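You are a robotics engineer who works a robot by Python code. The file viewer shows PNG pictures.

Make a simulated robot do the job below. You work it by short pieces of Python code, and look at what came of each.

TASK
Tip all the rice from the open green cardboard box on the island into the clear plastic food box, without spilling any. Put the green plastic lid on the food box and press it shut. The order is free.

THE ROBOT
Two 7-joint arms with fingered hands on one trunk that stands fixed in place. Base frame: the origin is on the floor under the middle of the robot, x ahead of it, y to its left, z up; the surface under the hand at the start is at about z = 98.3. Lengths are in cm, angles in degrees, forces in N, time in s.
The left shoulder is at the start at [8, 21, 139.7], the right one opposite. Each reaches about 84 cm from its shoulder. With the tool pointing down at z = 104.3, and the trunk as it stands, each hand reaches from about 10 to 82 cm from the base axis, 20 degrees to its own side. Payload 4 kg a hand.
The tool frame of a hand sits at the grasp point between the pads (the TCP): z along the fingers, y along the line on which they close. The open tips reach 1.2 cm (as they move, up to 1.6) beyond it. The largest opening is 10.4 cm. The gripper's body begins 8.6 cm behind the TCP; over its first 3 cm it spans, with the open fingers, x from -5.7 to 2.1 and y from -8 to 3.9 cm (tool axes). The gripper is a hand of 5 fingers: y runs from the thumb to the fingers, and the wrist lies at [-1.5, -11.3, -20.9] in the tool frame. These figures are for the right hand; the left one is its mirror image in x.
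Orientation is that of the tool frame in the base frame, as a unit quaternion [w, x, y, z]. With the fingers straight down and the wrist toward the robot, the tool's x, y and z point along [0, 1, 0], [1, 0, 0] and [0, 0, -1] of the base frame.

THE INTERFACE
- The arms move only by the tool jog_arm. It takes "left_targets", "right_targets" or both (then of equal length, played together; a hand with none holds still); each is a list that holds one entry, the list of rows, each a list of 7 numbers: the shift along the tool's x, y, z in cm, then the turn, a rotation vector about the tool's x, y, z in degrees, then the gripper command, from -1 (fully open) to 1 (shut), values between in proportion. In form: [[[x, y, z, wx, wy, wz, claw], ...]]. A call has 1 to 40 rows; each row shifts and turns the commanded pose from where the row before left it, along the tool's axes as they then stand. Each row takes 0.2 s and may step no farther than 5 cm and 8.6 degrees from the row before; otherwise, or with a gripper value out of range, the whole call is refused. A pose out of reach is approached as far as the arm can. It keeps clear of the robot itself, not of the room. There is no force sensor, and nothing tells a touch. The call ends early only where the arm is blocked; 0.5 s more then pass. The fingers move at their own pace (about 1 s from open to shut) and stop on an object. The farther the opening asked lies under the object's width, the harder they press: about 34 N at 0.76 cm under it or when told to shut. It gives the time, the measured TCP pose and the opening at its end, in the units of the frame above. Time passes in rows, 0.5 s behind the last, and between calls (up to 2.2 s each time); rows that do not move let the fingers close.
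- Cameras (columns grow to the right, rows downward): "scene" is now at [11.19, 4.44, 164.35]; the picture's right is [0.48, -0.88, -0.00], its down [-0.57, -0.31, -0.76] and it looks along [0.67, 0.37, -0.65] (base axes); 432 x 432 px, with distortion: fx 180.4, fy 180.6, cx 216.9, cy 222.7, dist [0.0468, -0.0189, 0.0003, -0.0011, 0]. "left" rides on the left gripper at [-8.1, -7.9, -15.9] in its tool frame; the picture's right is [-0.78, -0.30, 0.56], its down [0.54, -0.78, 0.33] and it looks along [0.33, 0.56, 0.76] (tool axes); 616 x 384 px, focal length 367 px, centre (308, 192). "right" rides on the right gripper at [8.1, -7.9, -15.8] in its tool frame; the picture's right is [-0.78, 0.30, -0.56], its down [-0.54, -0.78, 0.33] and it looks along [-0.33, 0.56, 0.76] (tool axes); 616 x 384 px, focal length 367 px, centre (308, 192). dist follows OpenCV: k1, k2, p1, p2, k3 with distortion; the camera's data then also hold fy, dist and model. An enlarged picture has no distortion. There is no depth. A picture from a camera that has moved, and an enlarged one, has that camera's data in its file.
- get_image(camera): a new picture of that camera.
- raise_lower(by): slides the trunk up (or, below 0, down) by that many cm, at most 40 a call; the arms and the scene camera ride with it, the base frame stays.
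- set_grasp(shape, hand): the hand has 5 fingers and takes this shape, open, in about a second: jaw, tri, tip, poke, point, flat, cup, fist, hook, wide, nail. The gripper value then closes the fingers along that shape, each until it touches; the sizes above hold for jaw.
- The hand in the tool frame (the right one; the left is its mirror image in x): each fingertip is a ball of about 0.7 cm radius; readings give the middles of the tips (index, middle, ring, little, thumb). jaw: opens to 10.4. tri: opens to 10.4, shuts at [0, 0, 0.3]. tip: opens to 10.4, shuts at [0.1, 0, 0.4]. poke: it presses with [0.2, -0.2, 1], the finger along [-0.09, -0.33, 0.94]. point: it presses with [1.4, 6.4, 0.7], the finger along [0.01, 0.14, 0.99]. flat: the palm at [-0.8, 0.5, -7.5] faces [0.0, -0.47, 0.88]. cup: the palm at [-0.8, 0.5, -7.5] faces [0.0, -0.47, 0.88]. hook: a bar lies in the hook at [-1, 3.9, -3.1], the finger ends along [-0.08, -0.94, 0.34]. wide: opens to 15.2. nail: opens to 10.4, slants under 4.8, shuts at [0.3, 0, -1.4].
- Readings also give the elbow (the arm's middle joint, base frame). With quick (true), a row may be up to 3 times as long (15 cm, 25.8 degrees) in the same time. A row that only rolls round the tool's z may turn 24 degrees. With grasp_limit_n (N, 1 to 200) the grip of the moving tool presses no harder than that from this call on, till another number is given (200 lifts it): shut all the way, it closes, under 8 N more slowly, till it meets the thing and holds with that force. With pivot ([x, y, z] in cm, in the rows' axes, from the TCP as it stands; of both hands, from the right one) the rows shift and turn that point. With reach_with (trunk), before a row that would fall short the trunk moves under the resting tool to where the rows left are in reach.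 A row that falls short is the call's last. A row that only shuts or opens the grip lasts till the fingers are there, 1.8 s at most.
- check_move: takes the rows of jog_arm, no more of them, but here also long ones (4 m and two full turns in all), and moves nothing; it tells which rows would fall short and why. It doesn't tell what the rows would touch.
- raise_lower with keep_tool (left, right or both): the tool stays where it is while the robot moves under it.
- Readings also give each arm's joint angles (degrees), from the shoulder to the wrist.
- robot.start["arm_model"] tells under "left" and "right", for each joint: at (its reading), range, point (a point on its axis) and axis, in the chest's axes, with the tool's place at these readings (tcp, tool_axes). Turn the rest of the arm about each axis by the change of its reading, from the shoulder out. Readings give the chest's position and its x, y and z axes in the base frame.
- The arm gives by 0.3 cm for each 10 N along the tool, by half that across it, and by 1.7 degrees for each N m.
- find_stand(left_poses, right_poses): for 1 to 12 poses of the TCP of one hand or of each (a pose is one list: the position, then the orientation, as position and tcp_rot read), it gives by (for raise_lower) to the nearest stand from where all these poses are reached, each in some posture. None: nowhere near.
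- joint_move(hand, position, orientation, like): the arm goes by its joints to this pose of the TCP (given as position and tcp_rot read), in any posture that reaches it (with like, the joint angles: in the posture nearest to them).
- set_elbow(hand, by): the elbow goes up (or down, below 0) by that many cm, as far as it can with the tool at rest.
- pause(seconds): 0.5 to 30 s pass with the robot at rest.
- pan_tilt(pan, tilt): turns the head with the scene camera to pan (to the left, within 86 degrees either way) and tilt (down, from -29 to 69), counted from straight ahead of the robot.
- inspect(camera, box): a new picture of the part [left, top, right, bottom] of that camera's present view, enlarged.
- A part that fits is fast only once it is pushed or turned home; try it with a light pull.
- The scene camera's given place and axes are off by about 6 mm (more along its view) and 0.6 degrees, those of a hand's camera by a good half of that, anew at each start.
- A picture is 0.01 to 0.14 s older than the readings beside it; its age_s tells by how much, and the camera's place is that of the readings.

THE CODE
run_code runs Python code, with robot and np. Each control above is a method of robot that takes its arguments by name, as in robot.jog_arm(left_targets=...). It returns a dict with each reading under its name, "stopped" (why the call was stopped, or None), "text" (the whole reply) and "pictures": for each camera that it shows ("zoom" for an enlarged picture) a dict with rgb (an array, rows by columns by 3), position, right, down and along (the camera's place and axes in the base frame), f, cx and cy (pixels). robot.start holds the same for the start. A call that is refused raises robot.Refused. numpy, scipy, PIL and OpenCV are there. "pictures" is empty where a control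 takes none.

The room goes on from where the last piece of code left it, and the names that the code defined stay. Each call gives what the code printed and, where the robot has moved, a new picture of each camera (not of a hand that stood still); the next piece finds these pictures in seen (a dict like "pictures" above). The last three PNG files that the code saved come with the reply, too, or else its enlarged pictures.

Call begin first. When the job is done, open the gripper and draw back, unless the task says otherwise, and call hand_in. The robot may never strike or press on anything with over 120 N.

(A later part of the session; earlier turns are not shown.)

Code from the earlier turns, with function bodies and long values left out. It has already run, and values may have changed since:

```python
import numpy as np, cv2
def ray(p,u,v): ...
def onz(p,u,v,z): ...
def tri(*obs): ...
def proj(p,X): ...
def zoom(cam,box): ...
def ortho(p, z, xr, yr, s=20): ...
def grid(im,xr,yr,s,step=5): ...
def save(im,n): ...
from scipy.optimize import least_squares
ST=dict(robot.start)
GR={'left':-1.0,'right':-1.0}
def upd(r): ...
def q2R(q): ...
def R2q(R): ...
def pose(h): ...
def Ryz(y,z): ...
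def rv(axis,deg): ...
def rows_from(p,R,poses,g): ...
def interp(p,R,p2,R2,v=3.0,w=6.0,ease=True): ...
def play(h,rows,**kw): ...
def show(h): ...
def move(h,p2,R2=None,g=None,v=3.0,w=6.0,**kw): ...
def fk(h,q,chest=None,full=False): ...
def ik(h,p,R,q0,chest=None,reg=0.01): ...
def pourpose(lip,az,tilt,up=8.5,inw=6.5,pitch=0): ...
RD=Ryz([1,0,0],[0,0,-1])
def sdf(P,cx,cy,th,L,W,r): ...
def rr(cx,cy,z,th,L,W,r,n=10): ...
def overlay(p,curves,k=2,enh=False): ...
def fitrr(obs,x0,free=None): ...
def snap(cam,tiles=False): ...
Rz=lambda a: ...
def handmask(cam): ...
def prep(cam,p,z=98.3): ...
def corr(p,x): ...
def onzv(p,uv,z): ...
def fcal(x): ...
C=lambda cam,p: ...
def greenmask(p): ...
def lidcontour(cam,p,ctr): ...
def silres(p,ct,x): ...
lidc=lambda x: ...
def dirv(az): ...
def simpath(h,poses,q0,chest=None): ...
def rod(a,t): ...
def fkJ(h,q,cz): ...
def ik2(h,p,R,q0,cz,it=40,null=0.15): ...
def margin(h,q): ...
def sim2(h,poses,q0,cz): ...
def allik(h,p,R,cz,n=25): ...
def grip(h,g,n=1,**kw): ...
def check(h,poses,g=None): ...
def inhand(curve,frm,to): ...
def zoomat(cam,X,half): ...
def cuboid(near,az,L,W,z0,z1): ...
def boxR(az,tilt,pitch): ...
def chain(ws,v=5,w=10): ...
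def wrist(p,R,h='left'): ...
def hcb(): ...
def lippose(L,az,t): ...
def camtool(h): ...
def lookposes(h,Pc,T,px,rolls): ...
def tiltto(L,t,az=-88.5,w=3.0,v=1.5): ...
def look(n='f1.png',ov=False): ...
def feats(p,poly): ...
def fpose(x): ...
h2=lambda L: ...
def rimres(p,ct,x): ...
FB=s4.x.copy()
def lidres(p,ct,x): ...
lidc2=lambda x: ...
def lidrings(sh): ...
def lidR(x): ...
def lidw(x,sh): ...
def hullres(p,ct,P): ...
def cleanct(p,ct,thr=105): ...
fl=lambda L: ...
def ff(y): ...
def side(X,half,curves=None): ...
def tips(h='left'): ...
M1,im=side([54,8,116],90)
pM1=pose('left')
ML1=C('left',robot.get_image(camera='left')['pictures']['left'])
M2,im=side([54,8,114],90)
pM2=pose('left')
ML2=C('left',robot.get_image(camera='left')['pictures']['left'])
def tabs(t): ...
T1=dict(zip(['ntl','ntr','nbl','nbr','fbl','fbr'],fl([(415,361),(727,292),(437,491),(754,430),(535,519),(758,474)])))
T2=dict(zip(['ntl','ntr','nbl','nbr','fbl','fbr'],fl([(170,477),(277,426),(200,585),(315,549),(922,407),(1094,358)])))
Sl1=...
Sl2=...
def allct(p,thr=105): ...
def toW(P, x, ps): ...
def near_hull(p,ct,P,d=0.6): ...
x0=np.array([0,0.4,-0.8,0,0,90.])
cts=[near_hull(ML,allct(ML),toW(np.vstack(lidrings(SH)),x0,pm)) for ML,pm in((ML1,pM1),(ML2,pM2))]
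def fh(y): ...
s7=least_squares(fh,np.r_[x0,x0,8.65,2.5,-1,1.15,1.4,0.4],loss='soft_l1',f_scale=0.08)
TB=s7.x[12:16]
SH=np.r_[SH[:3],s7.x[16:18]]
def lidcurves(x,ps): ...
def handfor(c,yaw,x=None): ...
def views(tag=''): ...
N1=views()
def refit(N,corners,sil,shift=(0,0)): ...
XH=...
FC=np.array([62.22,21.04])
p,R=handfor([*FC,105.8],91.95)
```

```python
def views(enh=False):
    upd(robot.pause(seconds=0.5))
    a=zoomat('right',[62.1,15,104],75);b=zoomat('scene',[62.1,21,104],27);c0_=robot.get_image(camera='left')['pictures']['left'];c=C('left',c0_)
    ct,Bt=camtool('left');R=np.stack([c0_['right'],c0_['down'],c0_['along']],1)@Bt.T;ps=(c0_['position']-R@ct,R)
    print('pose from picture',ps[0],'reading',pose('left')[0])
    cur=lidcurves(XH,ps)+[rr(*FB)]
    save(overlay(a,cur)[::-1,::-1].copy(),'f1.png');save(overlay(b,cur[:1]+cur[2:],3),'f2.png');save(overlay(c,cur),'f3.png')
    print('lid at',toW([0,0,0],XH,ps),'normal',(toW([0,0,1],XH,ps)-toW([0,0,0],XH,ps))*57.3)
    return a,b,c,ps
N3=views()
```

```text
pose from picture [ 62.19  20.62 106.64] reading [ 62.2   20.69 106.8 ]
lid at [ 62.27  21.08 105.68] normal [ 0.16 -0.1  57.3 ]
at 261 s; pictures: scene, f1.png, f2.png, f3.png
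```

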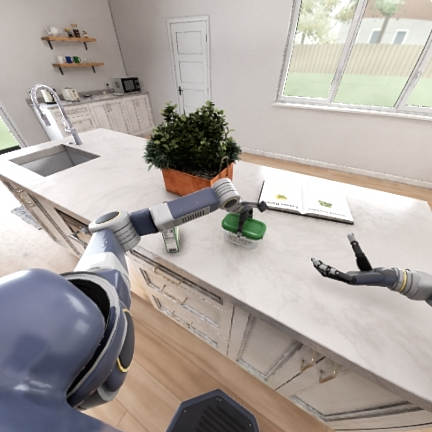

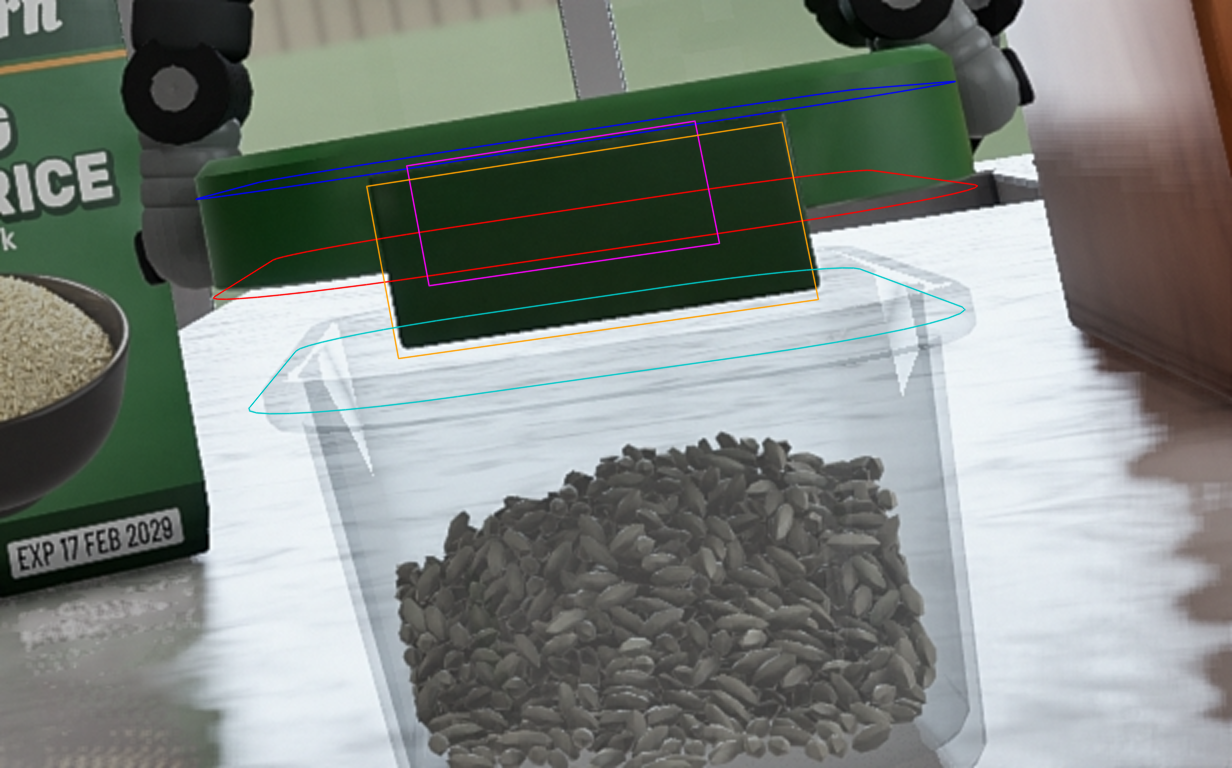

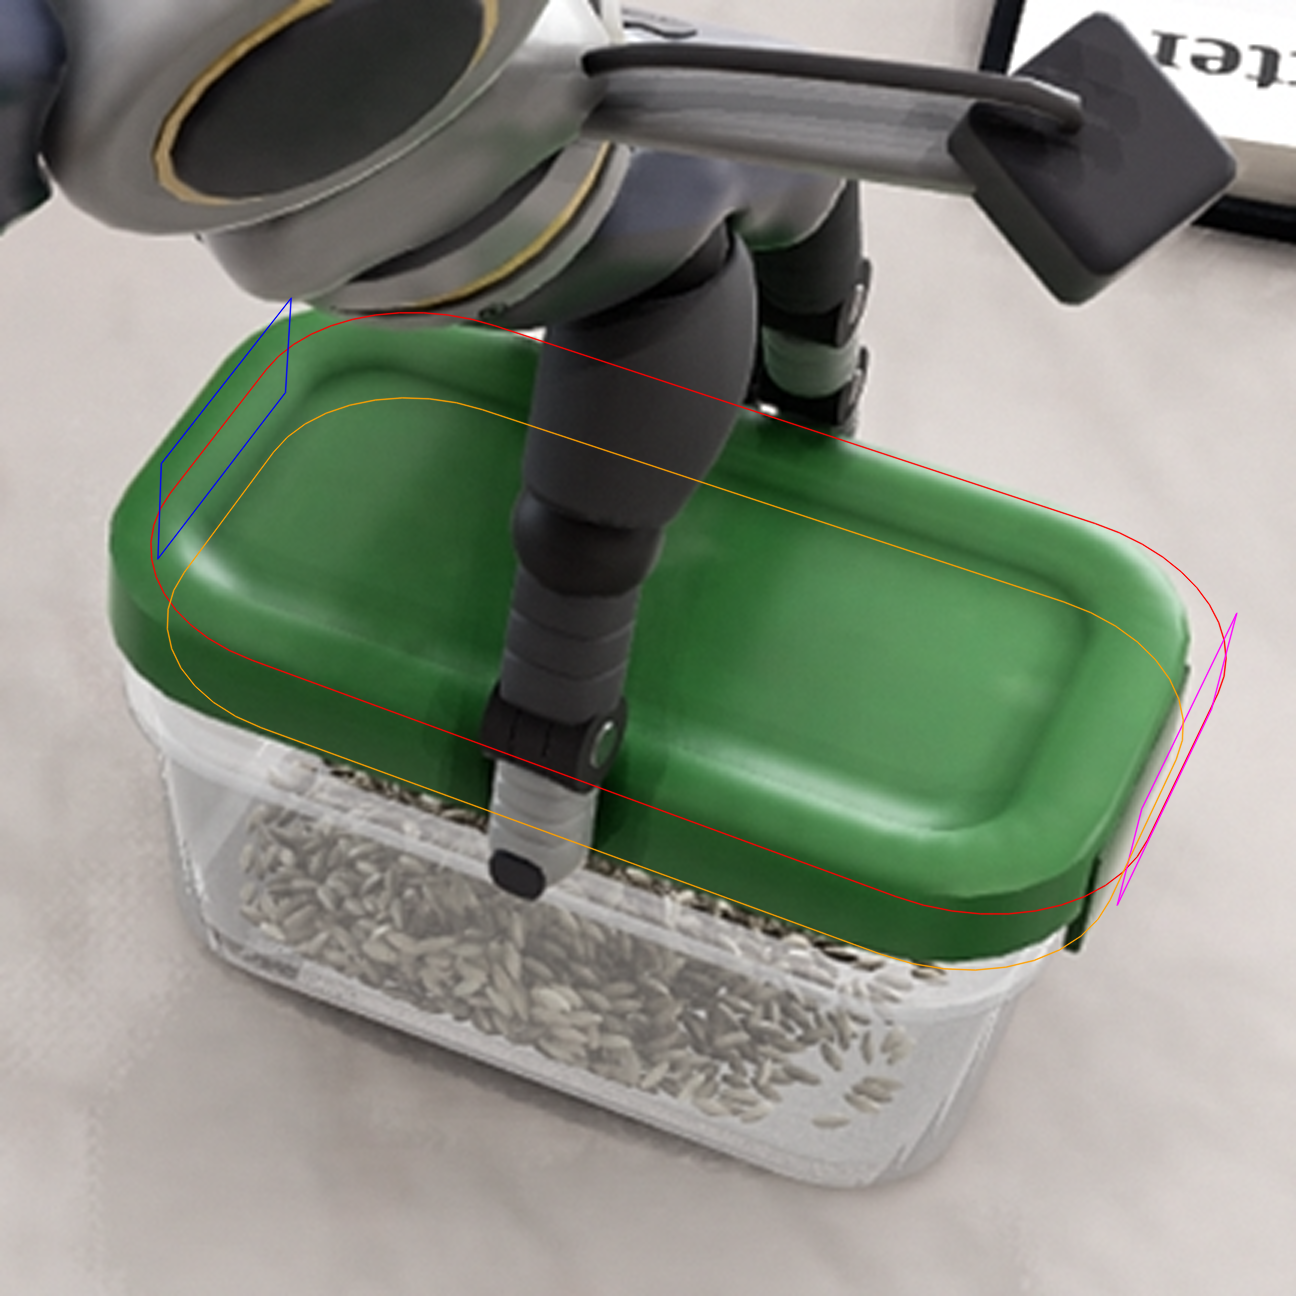

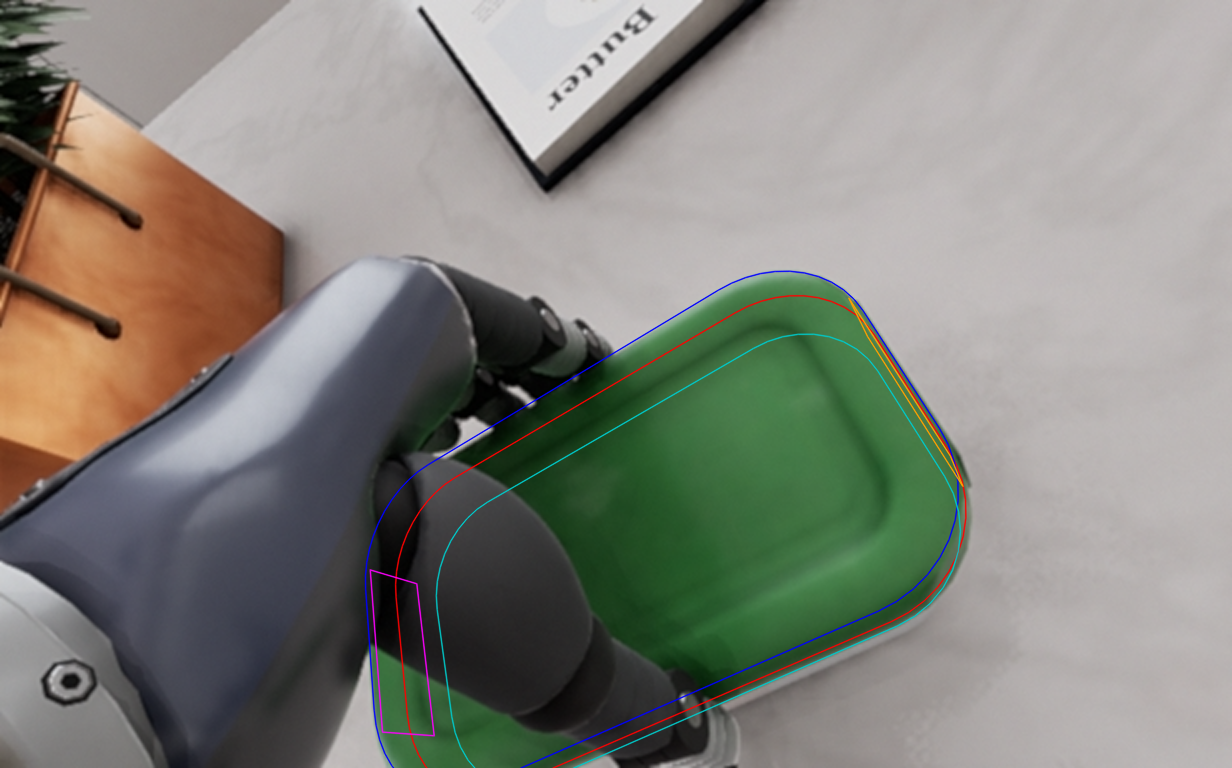

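```python
def rel(h,d,n,g=None,**kw):
    p,R=pose(h);dl=R.T@np.array(d,float)/n
    r=play(h,[[float(x) for x in dl]+[0,0,0,float(GR[h] if g is None else g)]]*n,**kw);print('moved',pose(h)[0]-p);show(h);return r
rel('left',[-0.04,-0.03,-0.9],3)
a,im=side([62.1,15,104],75);im1=cv2.resize(im,None,fx=.5,fy=.5,interpolation=cv2.INTER_AREA)
rel('left',[0,0,-0.9],4)
N4=views();print(ST['left_fingertips'])
```

```text
moved [ 0.16 -0.07 -0.82]
left t 261.7 p [ 62.36  20.62 105.98] y [1.   0.04 0.04] z [ 0.05 -0.1  -0.99] open 9.44 q [45.3, 74.2, -80.1, 84.3, 51.2, -64.2, 44.1] elbow [26.58, 42.69, 121.8] chest [0.29, -0.06, 130.04]
moved [-0.15 -0.12 -0.88]
left t 262.8 p [ 62.21  20.5  105.1 ] y [1.   0.04 0.04] z [ 0.04 -0.1  -0.99] open 9.44 q [45.3, 73.1, -80.7, 84.3, 50.0, -63.5, 44.3] elbow [26.63, 42.62, 121.05] chest [0.25, -0.08, 130.05]
pose from picture [ 62.24  20.45 105.02] reading [ 62.21  20.51 105.08]
lid at [ 62.32  20.92 104.06] normal [ 0.08 -0.3  57.3 ]
[[-0.53, 5.66, 0.42], [1.15, 5.29, 0.43], [2.81, 5.41, 0.15], [4.34, 5.13, -1.6], [0.01, -5.49, 0.22]]
at 263 s; pictures: scene, left, f1.png, f2.png, f3.png
```

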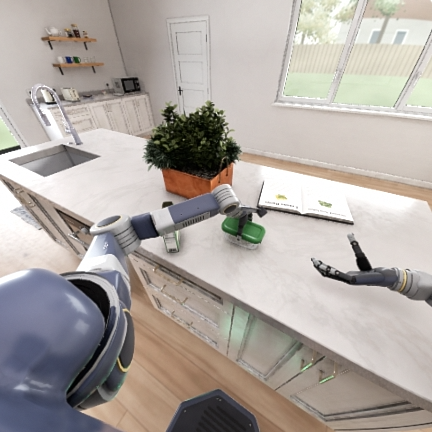

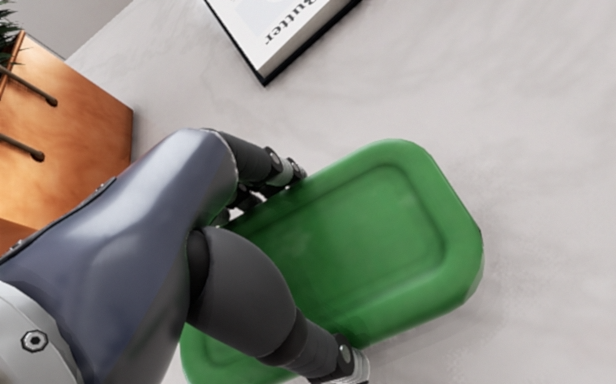

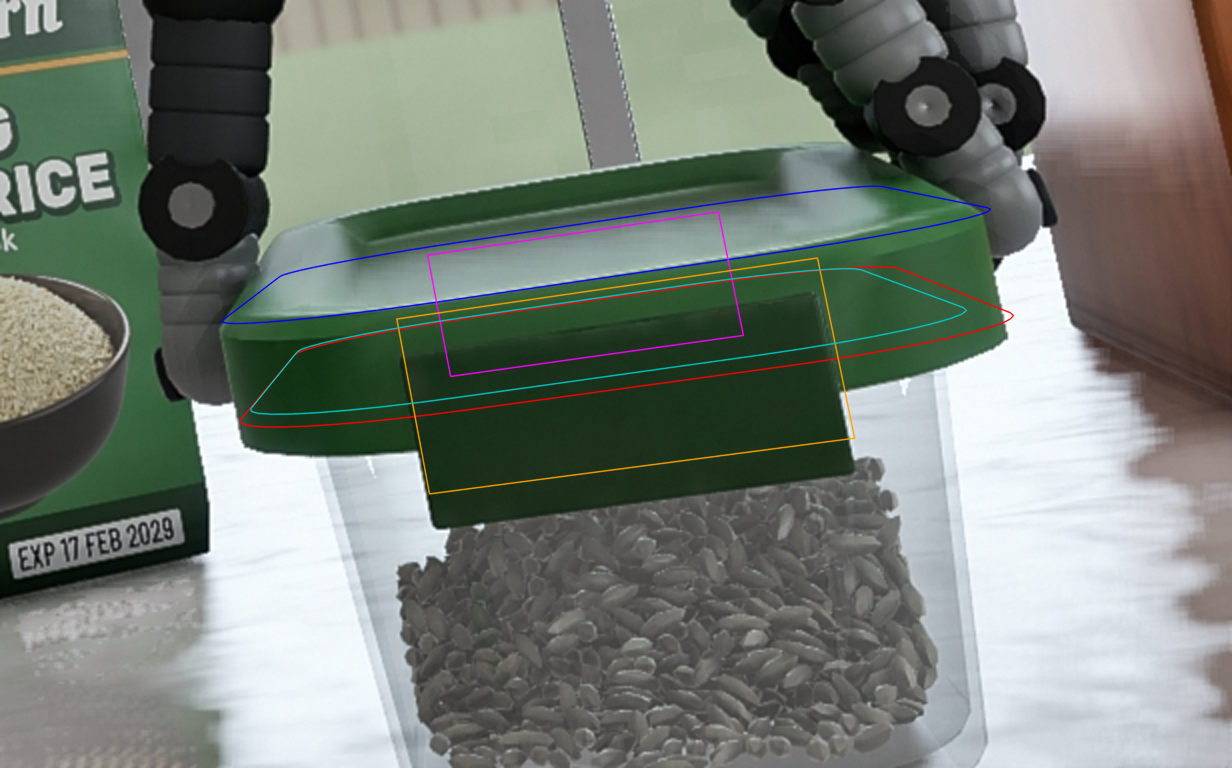

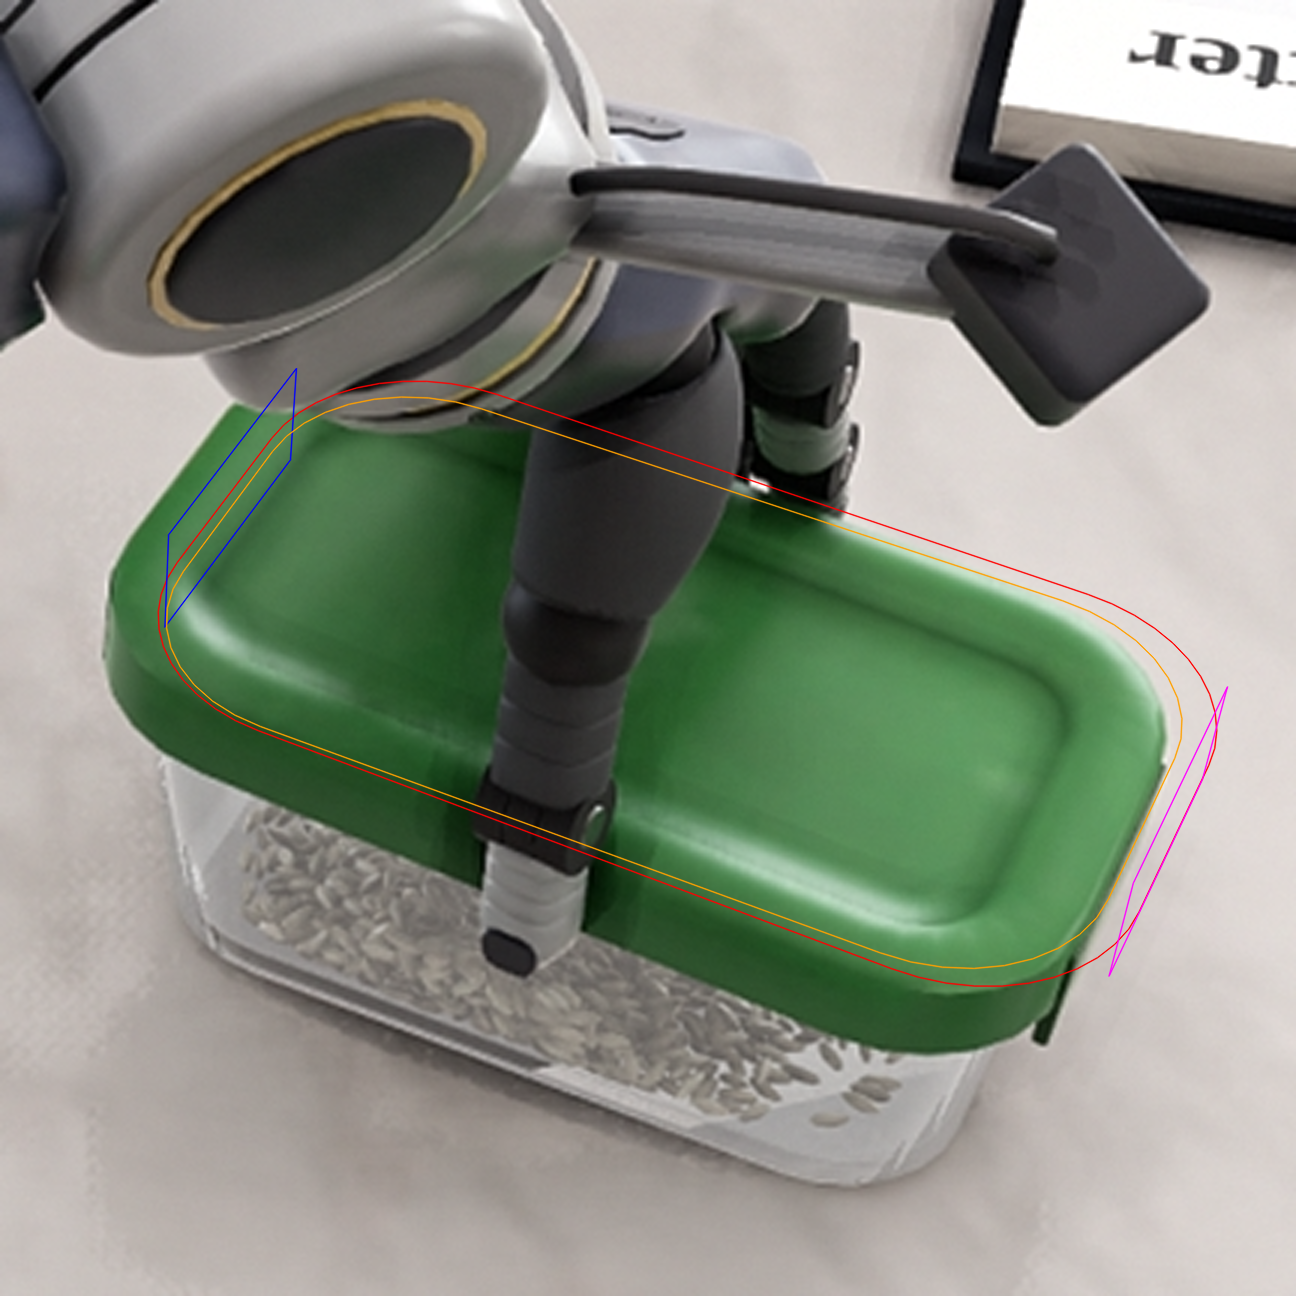

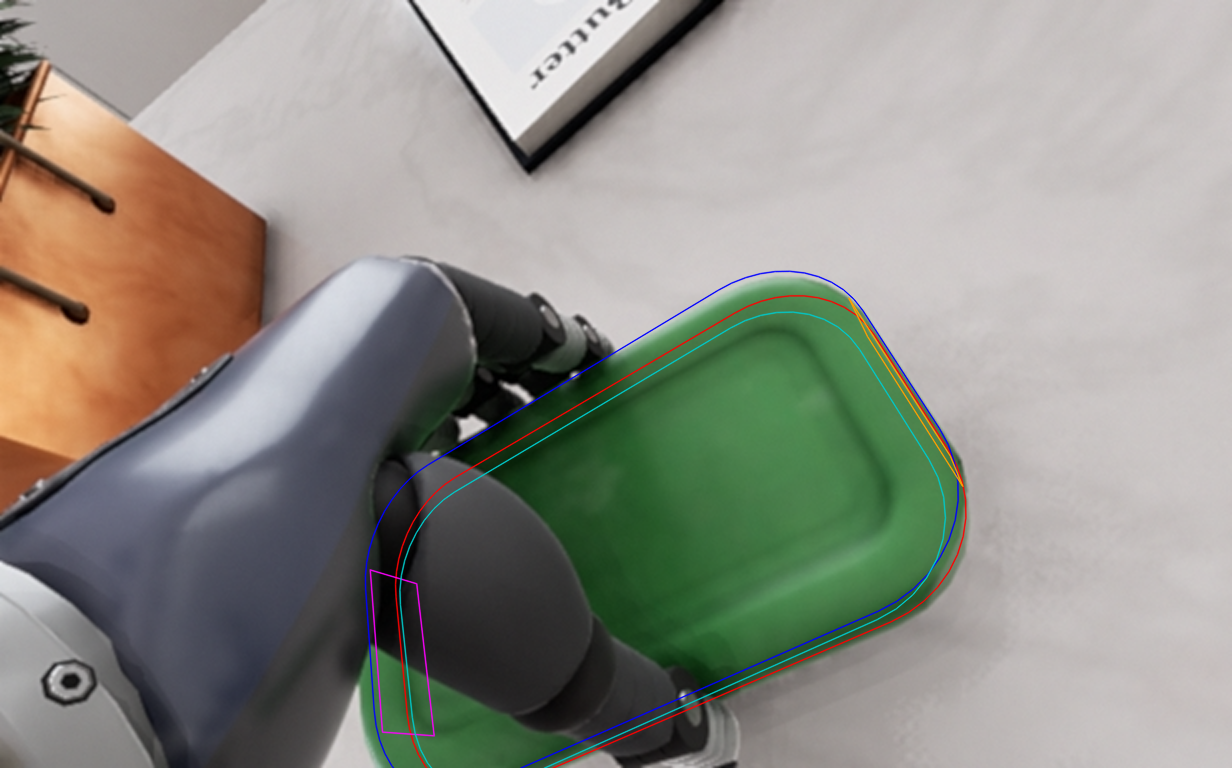

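```python
XH=refit(N4,{'ntl':(400,358),'ntr':(818,292),'nbl':(435,528),'nbr':(856,473)},[(222,335),(243,447),(300,455),(400,450),(860,388),(950,365),(1008,340),(988,225),(300,225),(400,202),(600,168),(780,145),(850,145),(275,235)])
a,b,c,ps=N4
print('lid at',toW([0,0,0],XH,ps),'ends',toW([[-8.5,0,0],[8.5,0,0]],XH,ps),'sides',toW([[0,4.9,0],[0,-4.9,0]],XH,ps))
# scene-camera offset from the previous view, where rim and lid were both seen
def h3(L): return (np.array(L,float)+0.5)/3-0.5
b3=N3[1]
rimpts=h3([(126,680),(130,710),(152,742),(200,772),(400,845),(650,935),(860,1010),(920,1022),(970,1015),(1020,992),(1060,945)])
def fs(y):
    q=dict(b3);q['position']=b3['position']+np.r_[y,0];return rimres(q,rimpts,FB)
so=least_squares(fs,[0,0],loss='soft_l1',f_scale=0.05);print('scene shift',so.x,np.median(abs(so.fun)))
for N in(N3,N4):
    q=dict(N[1]);q['position']=q['position']+np.r_[so.x,0]
    ct=allct(q,120)
    P0=toW(np.vstack(lidrings(SH)),XH,N[3]);ct=near_hull(q,ct,P0,0.6);cc=toW([0,0,0],XH,N[3])
    def fl_(y): return hullres(q,ct,(P0-cc)@rv([1,0,0],y[2]).T@Rz(y[3]).T+cc+np.r_[y[:2],0])
    s_=least_squares(fl_,[0,0,0,0],loss='soft_l1',f_scale=0.04);print('lid by scene cam',cc+np.r_[s_.x[:2],0],s_.x[2:],np.median(abs(s_.fun)),'rim',FB[:2])
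save(overlay(q,lidcurves(XH,ps)+[rr(*FB)],2),'f2.png');save(overlay(a,lidcurves(XH,ps))[::-1,::-1].copy(),'f1.png')
```

```text
fit [-0.01  0.6  -0.84  8.91  2.23 89.68] 0.024399543842793636
lid at [ 62.25  20.97 104.13] ends [[ 62.51  12.49 103.61]
 [ 61.98  29.44 104.64]] sides [[ 57.35  20.81 104.12]
 [ 67.14  21.12 104.13]]
scene shift [ 1.28 -0.29] 0.03656417006542462
lid by scene cam [ 62.02  21.01 105.74] [-5.79 -2.69] 0.1075701892028089 rim [62.11 21.07]
lid by scene cam [ 61.98  20.99 104.13] [-2.77 -2.93] 0.1160969605932352 rim [62.11 21.07]
at 263 s; pictures: f2.png, f1.png
```

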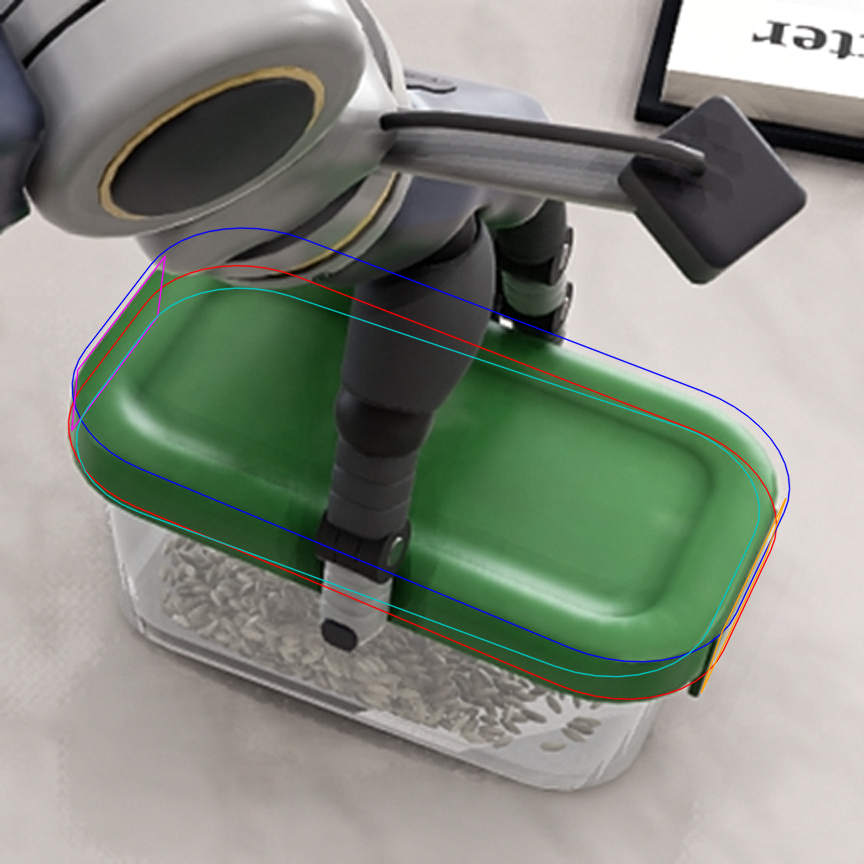

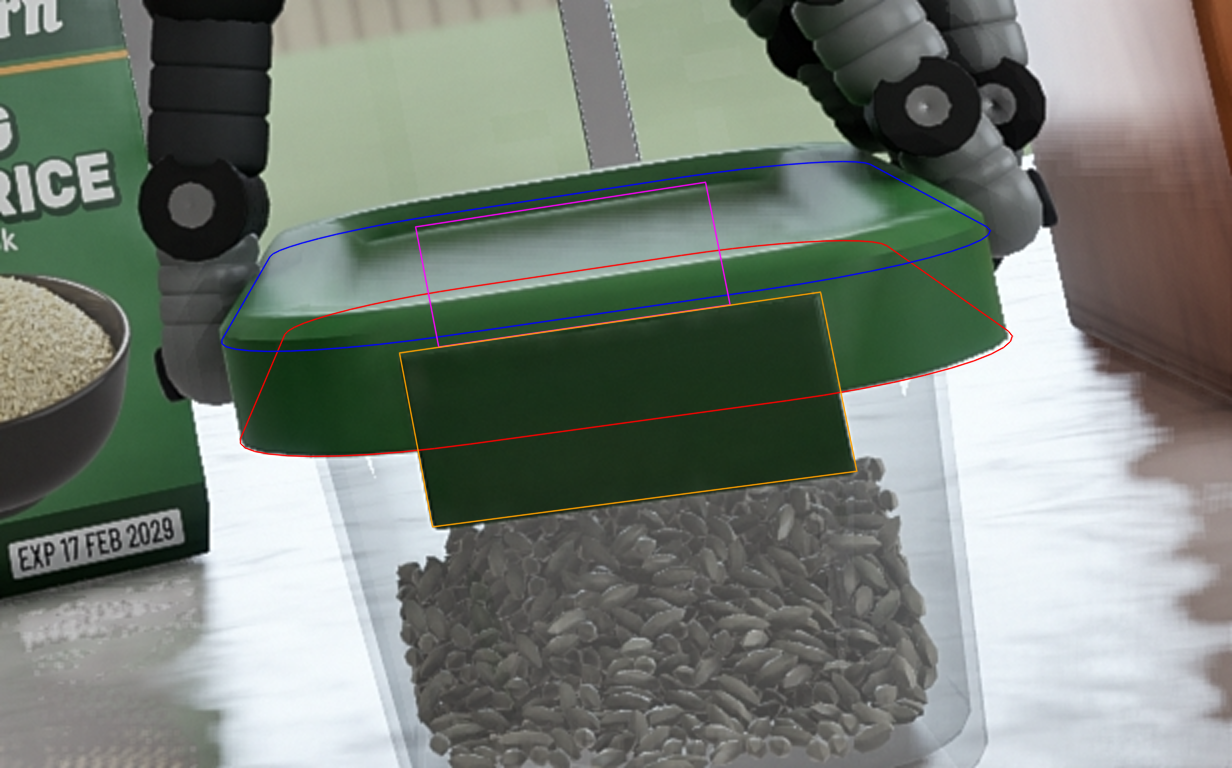

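```python
rel('left',[0,0.22,0.1],2)
def relrot(h,axis,deg,ctr,d,n):
    p,R=pose(h);ps=[(np.array(ctr)+rv(axis,deg*t)@(p-ctr)+np.array(d)*t,rv(axis,deg*t)@R) for t in np.arange(1,n+1)/n]
    r=play(h,rows_from(p,R,ps,GR[h]));show(h);return r
relrot('left',[1,0,0],-3.4,toW([0,0,0],XH,pose('left')),[0,0,-0.3],5)
N5=views();print(ST['left_fingertips'])
```

```text
moved [ 0.02  0.13 -0.1 ]
left t 263.9 p [ 62.23  20.64 104.98] y [1.   0.04 0.04] z [ 0.04 -0.1  -0.99] open 9.45 q [45.5, 73.0, -80.8, 84.2, 50.1, -63.4, 44.1] elbow [26.76, 42.67, 121.01] chest [0.3, -0.05, 130.03]
left t 265.3 p [ 62.25  20.75 104.78] y [1.   0.04 0.04] z [ 0.04 -0.15 -0.99] open 9.32 q [47.0, 71.5, -79.6, 83.7, 52.2, -61.5, 42.5] elbow [25.77, 43.37, 120.26] chest [0.27, -0.06, 130.04]
pose from picture [ 62.38  20.9  104.68] reading [ 62.25  20.74 104.78]
lid at [ 62.38  21.36 103.75] normal [ 0.07 -0.05 57.29]
[[-0.59, 5.49, 0.31], [1.12, 5.46, 0.47], [2.66, 5.38, 0.1], [4.26, 4.86, -1.48], [0.01, -5.49, 0.22]]
at 266 s; pictures: scene, left, f1.png, f2.png, f3.png
```

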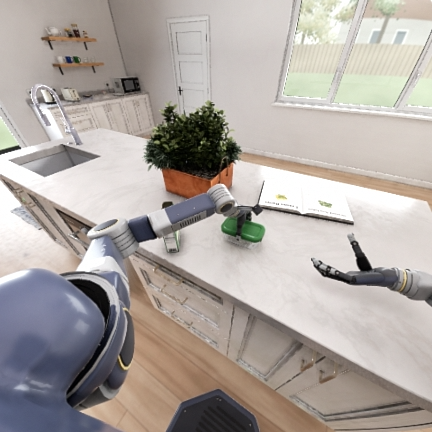

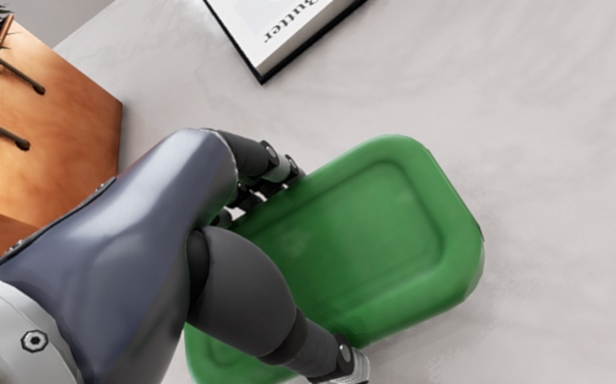

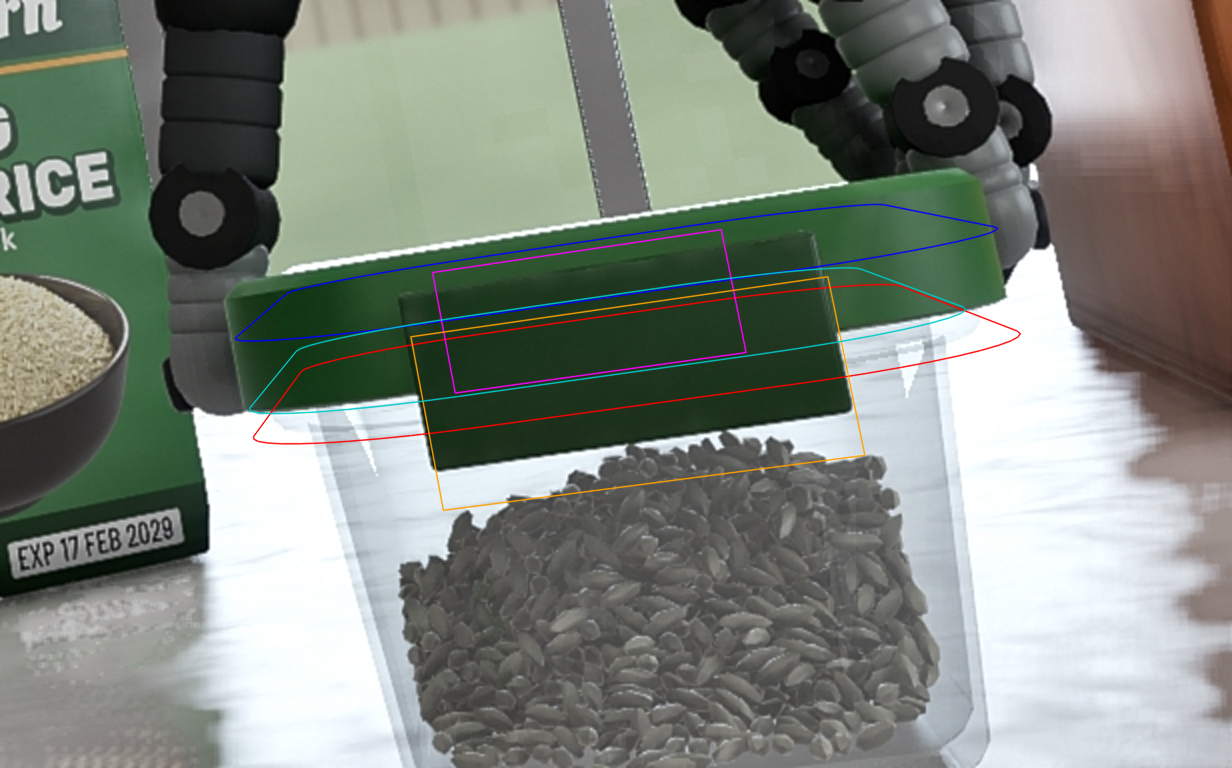

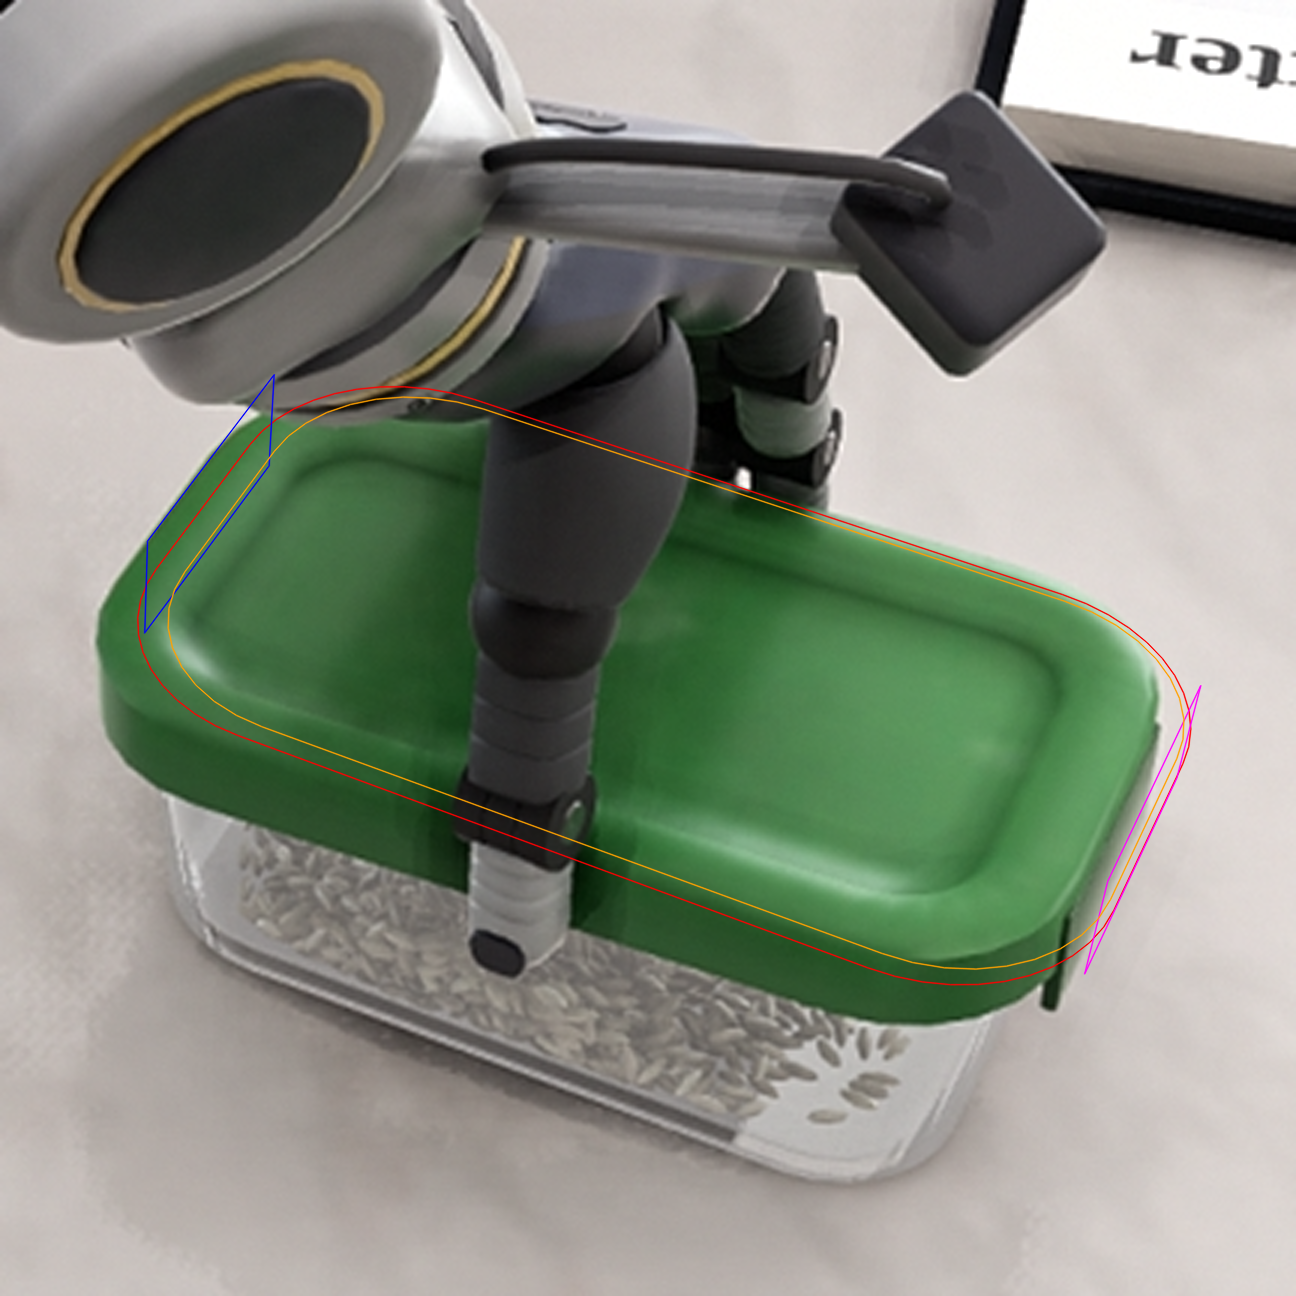

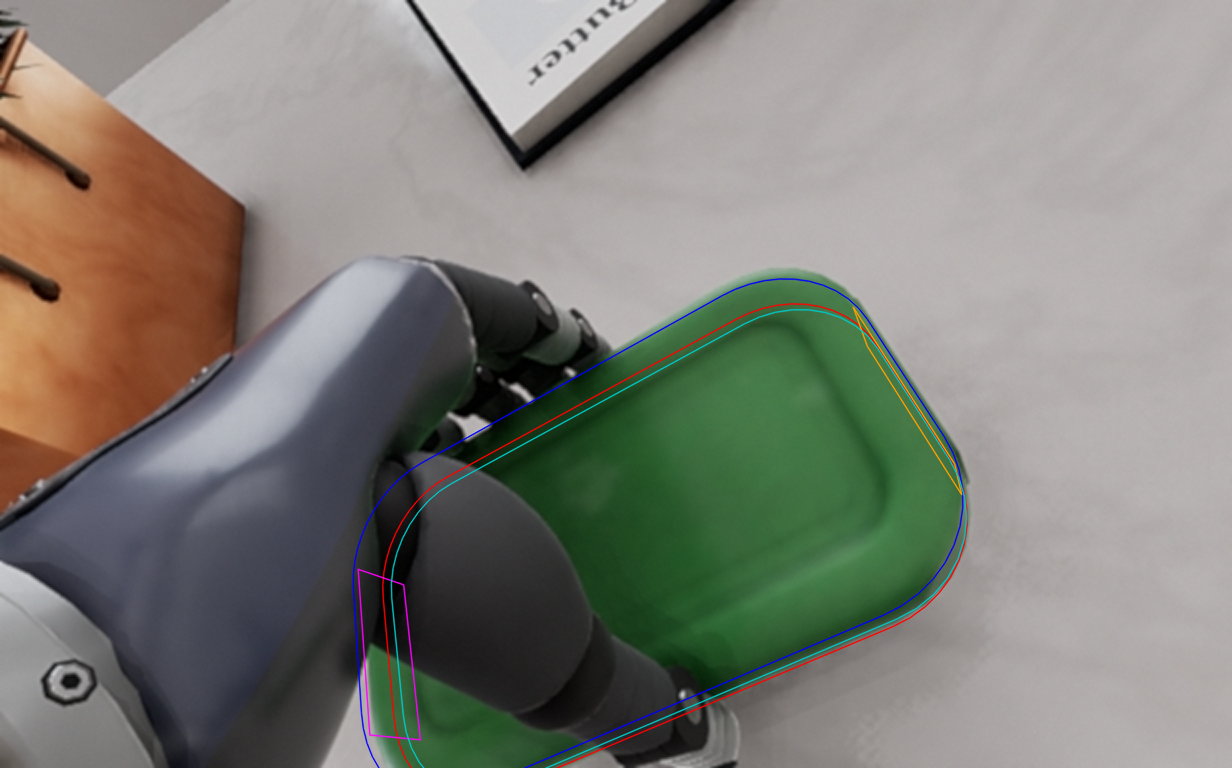

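```python
rel('left',[0,-0.16,0],2)
rel('left',[0,0,-0.3],2)
N6=views();print(ST['left_fingertips'])
```

```text
moved [-0.21  0.   -0.1 ]
left t 266.4 p [ 62.04  20.74 104.68] y [1.   0.04 0.04] z [ 0.05 -0.15 -0.99] open 9.25 q [47.0, 71.9, -80.5, 83.8, 52.3, -61.0, 43.1] elbow [25.6, 43.08, 120.54] chest [0.44, -0.02, 130.14]
moved [ 0.2  -0.04 -0.08]
left t 267.3 p [ 62.24  20.7  104.6 ] y [1.   0.04 0.04] z [ 0.05 -0.15 -0.99] open 9.31 q [46.9, 71.6, -80.6, 83.8, 51.9, -60.8, 43.3] elbow [25.84, 42.9, 120.6] chest [0.44, -0.01, 130.13]
pose from picture [ 62.19  20.62 104.49] reading [ 62.25  20.68 104.59]
lid at [ 62.19  21.08 103.56] normal [-0.1  -0.01 57.3 ]
[[-0.63, 5.7, 0.31], [1.21, 5.38, 0.36], [2.66, 5.38, 0.1], [4.24, 4.84, -1.49], [0.01, -5.49, 0.22]]
at 268 s; pictures: scene, left, f1.png, f2.png, f3.png
```

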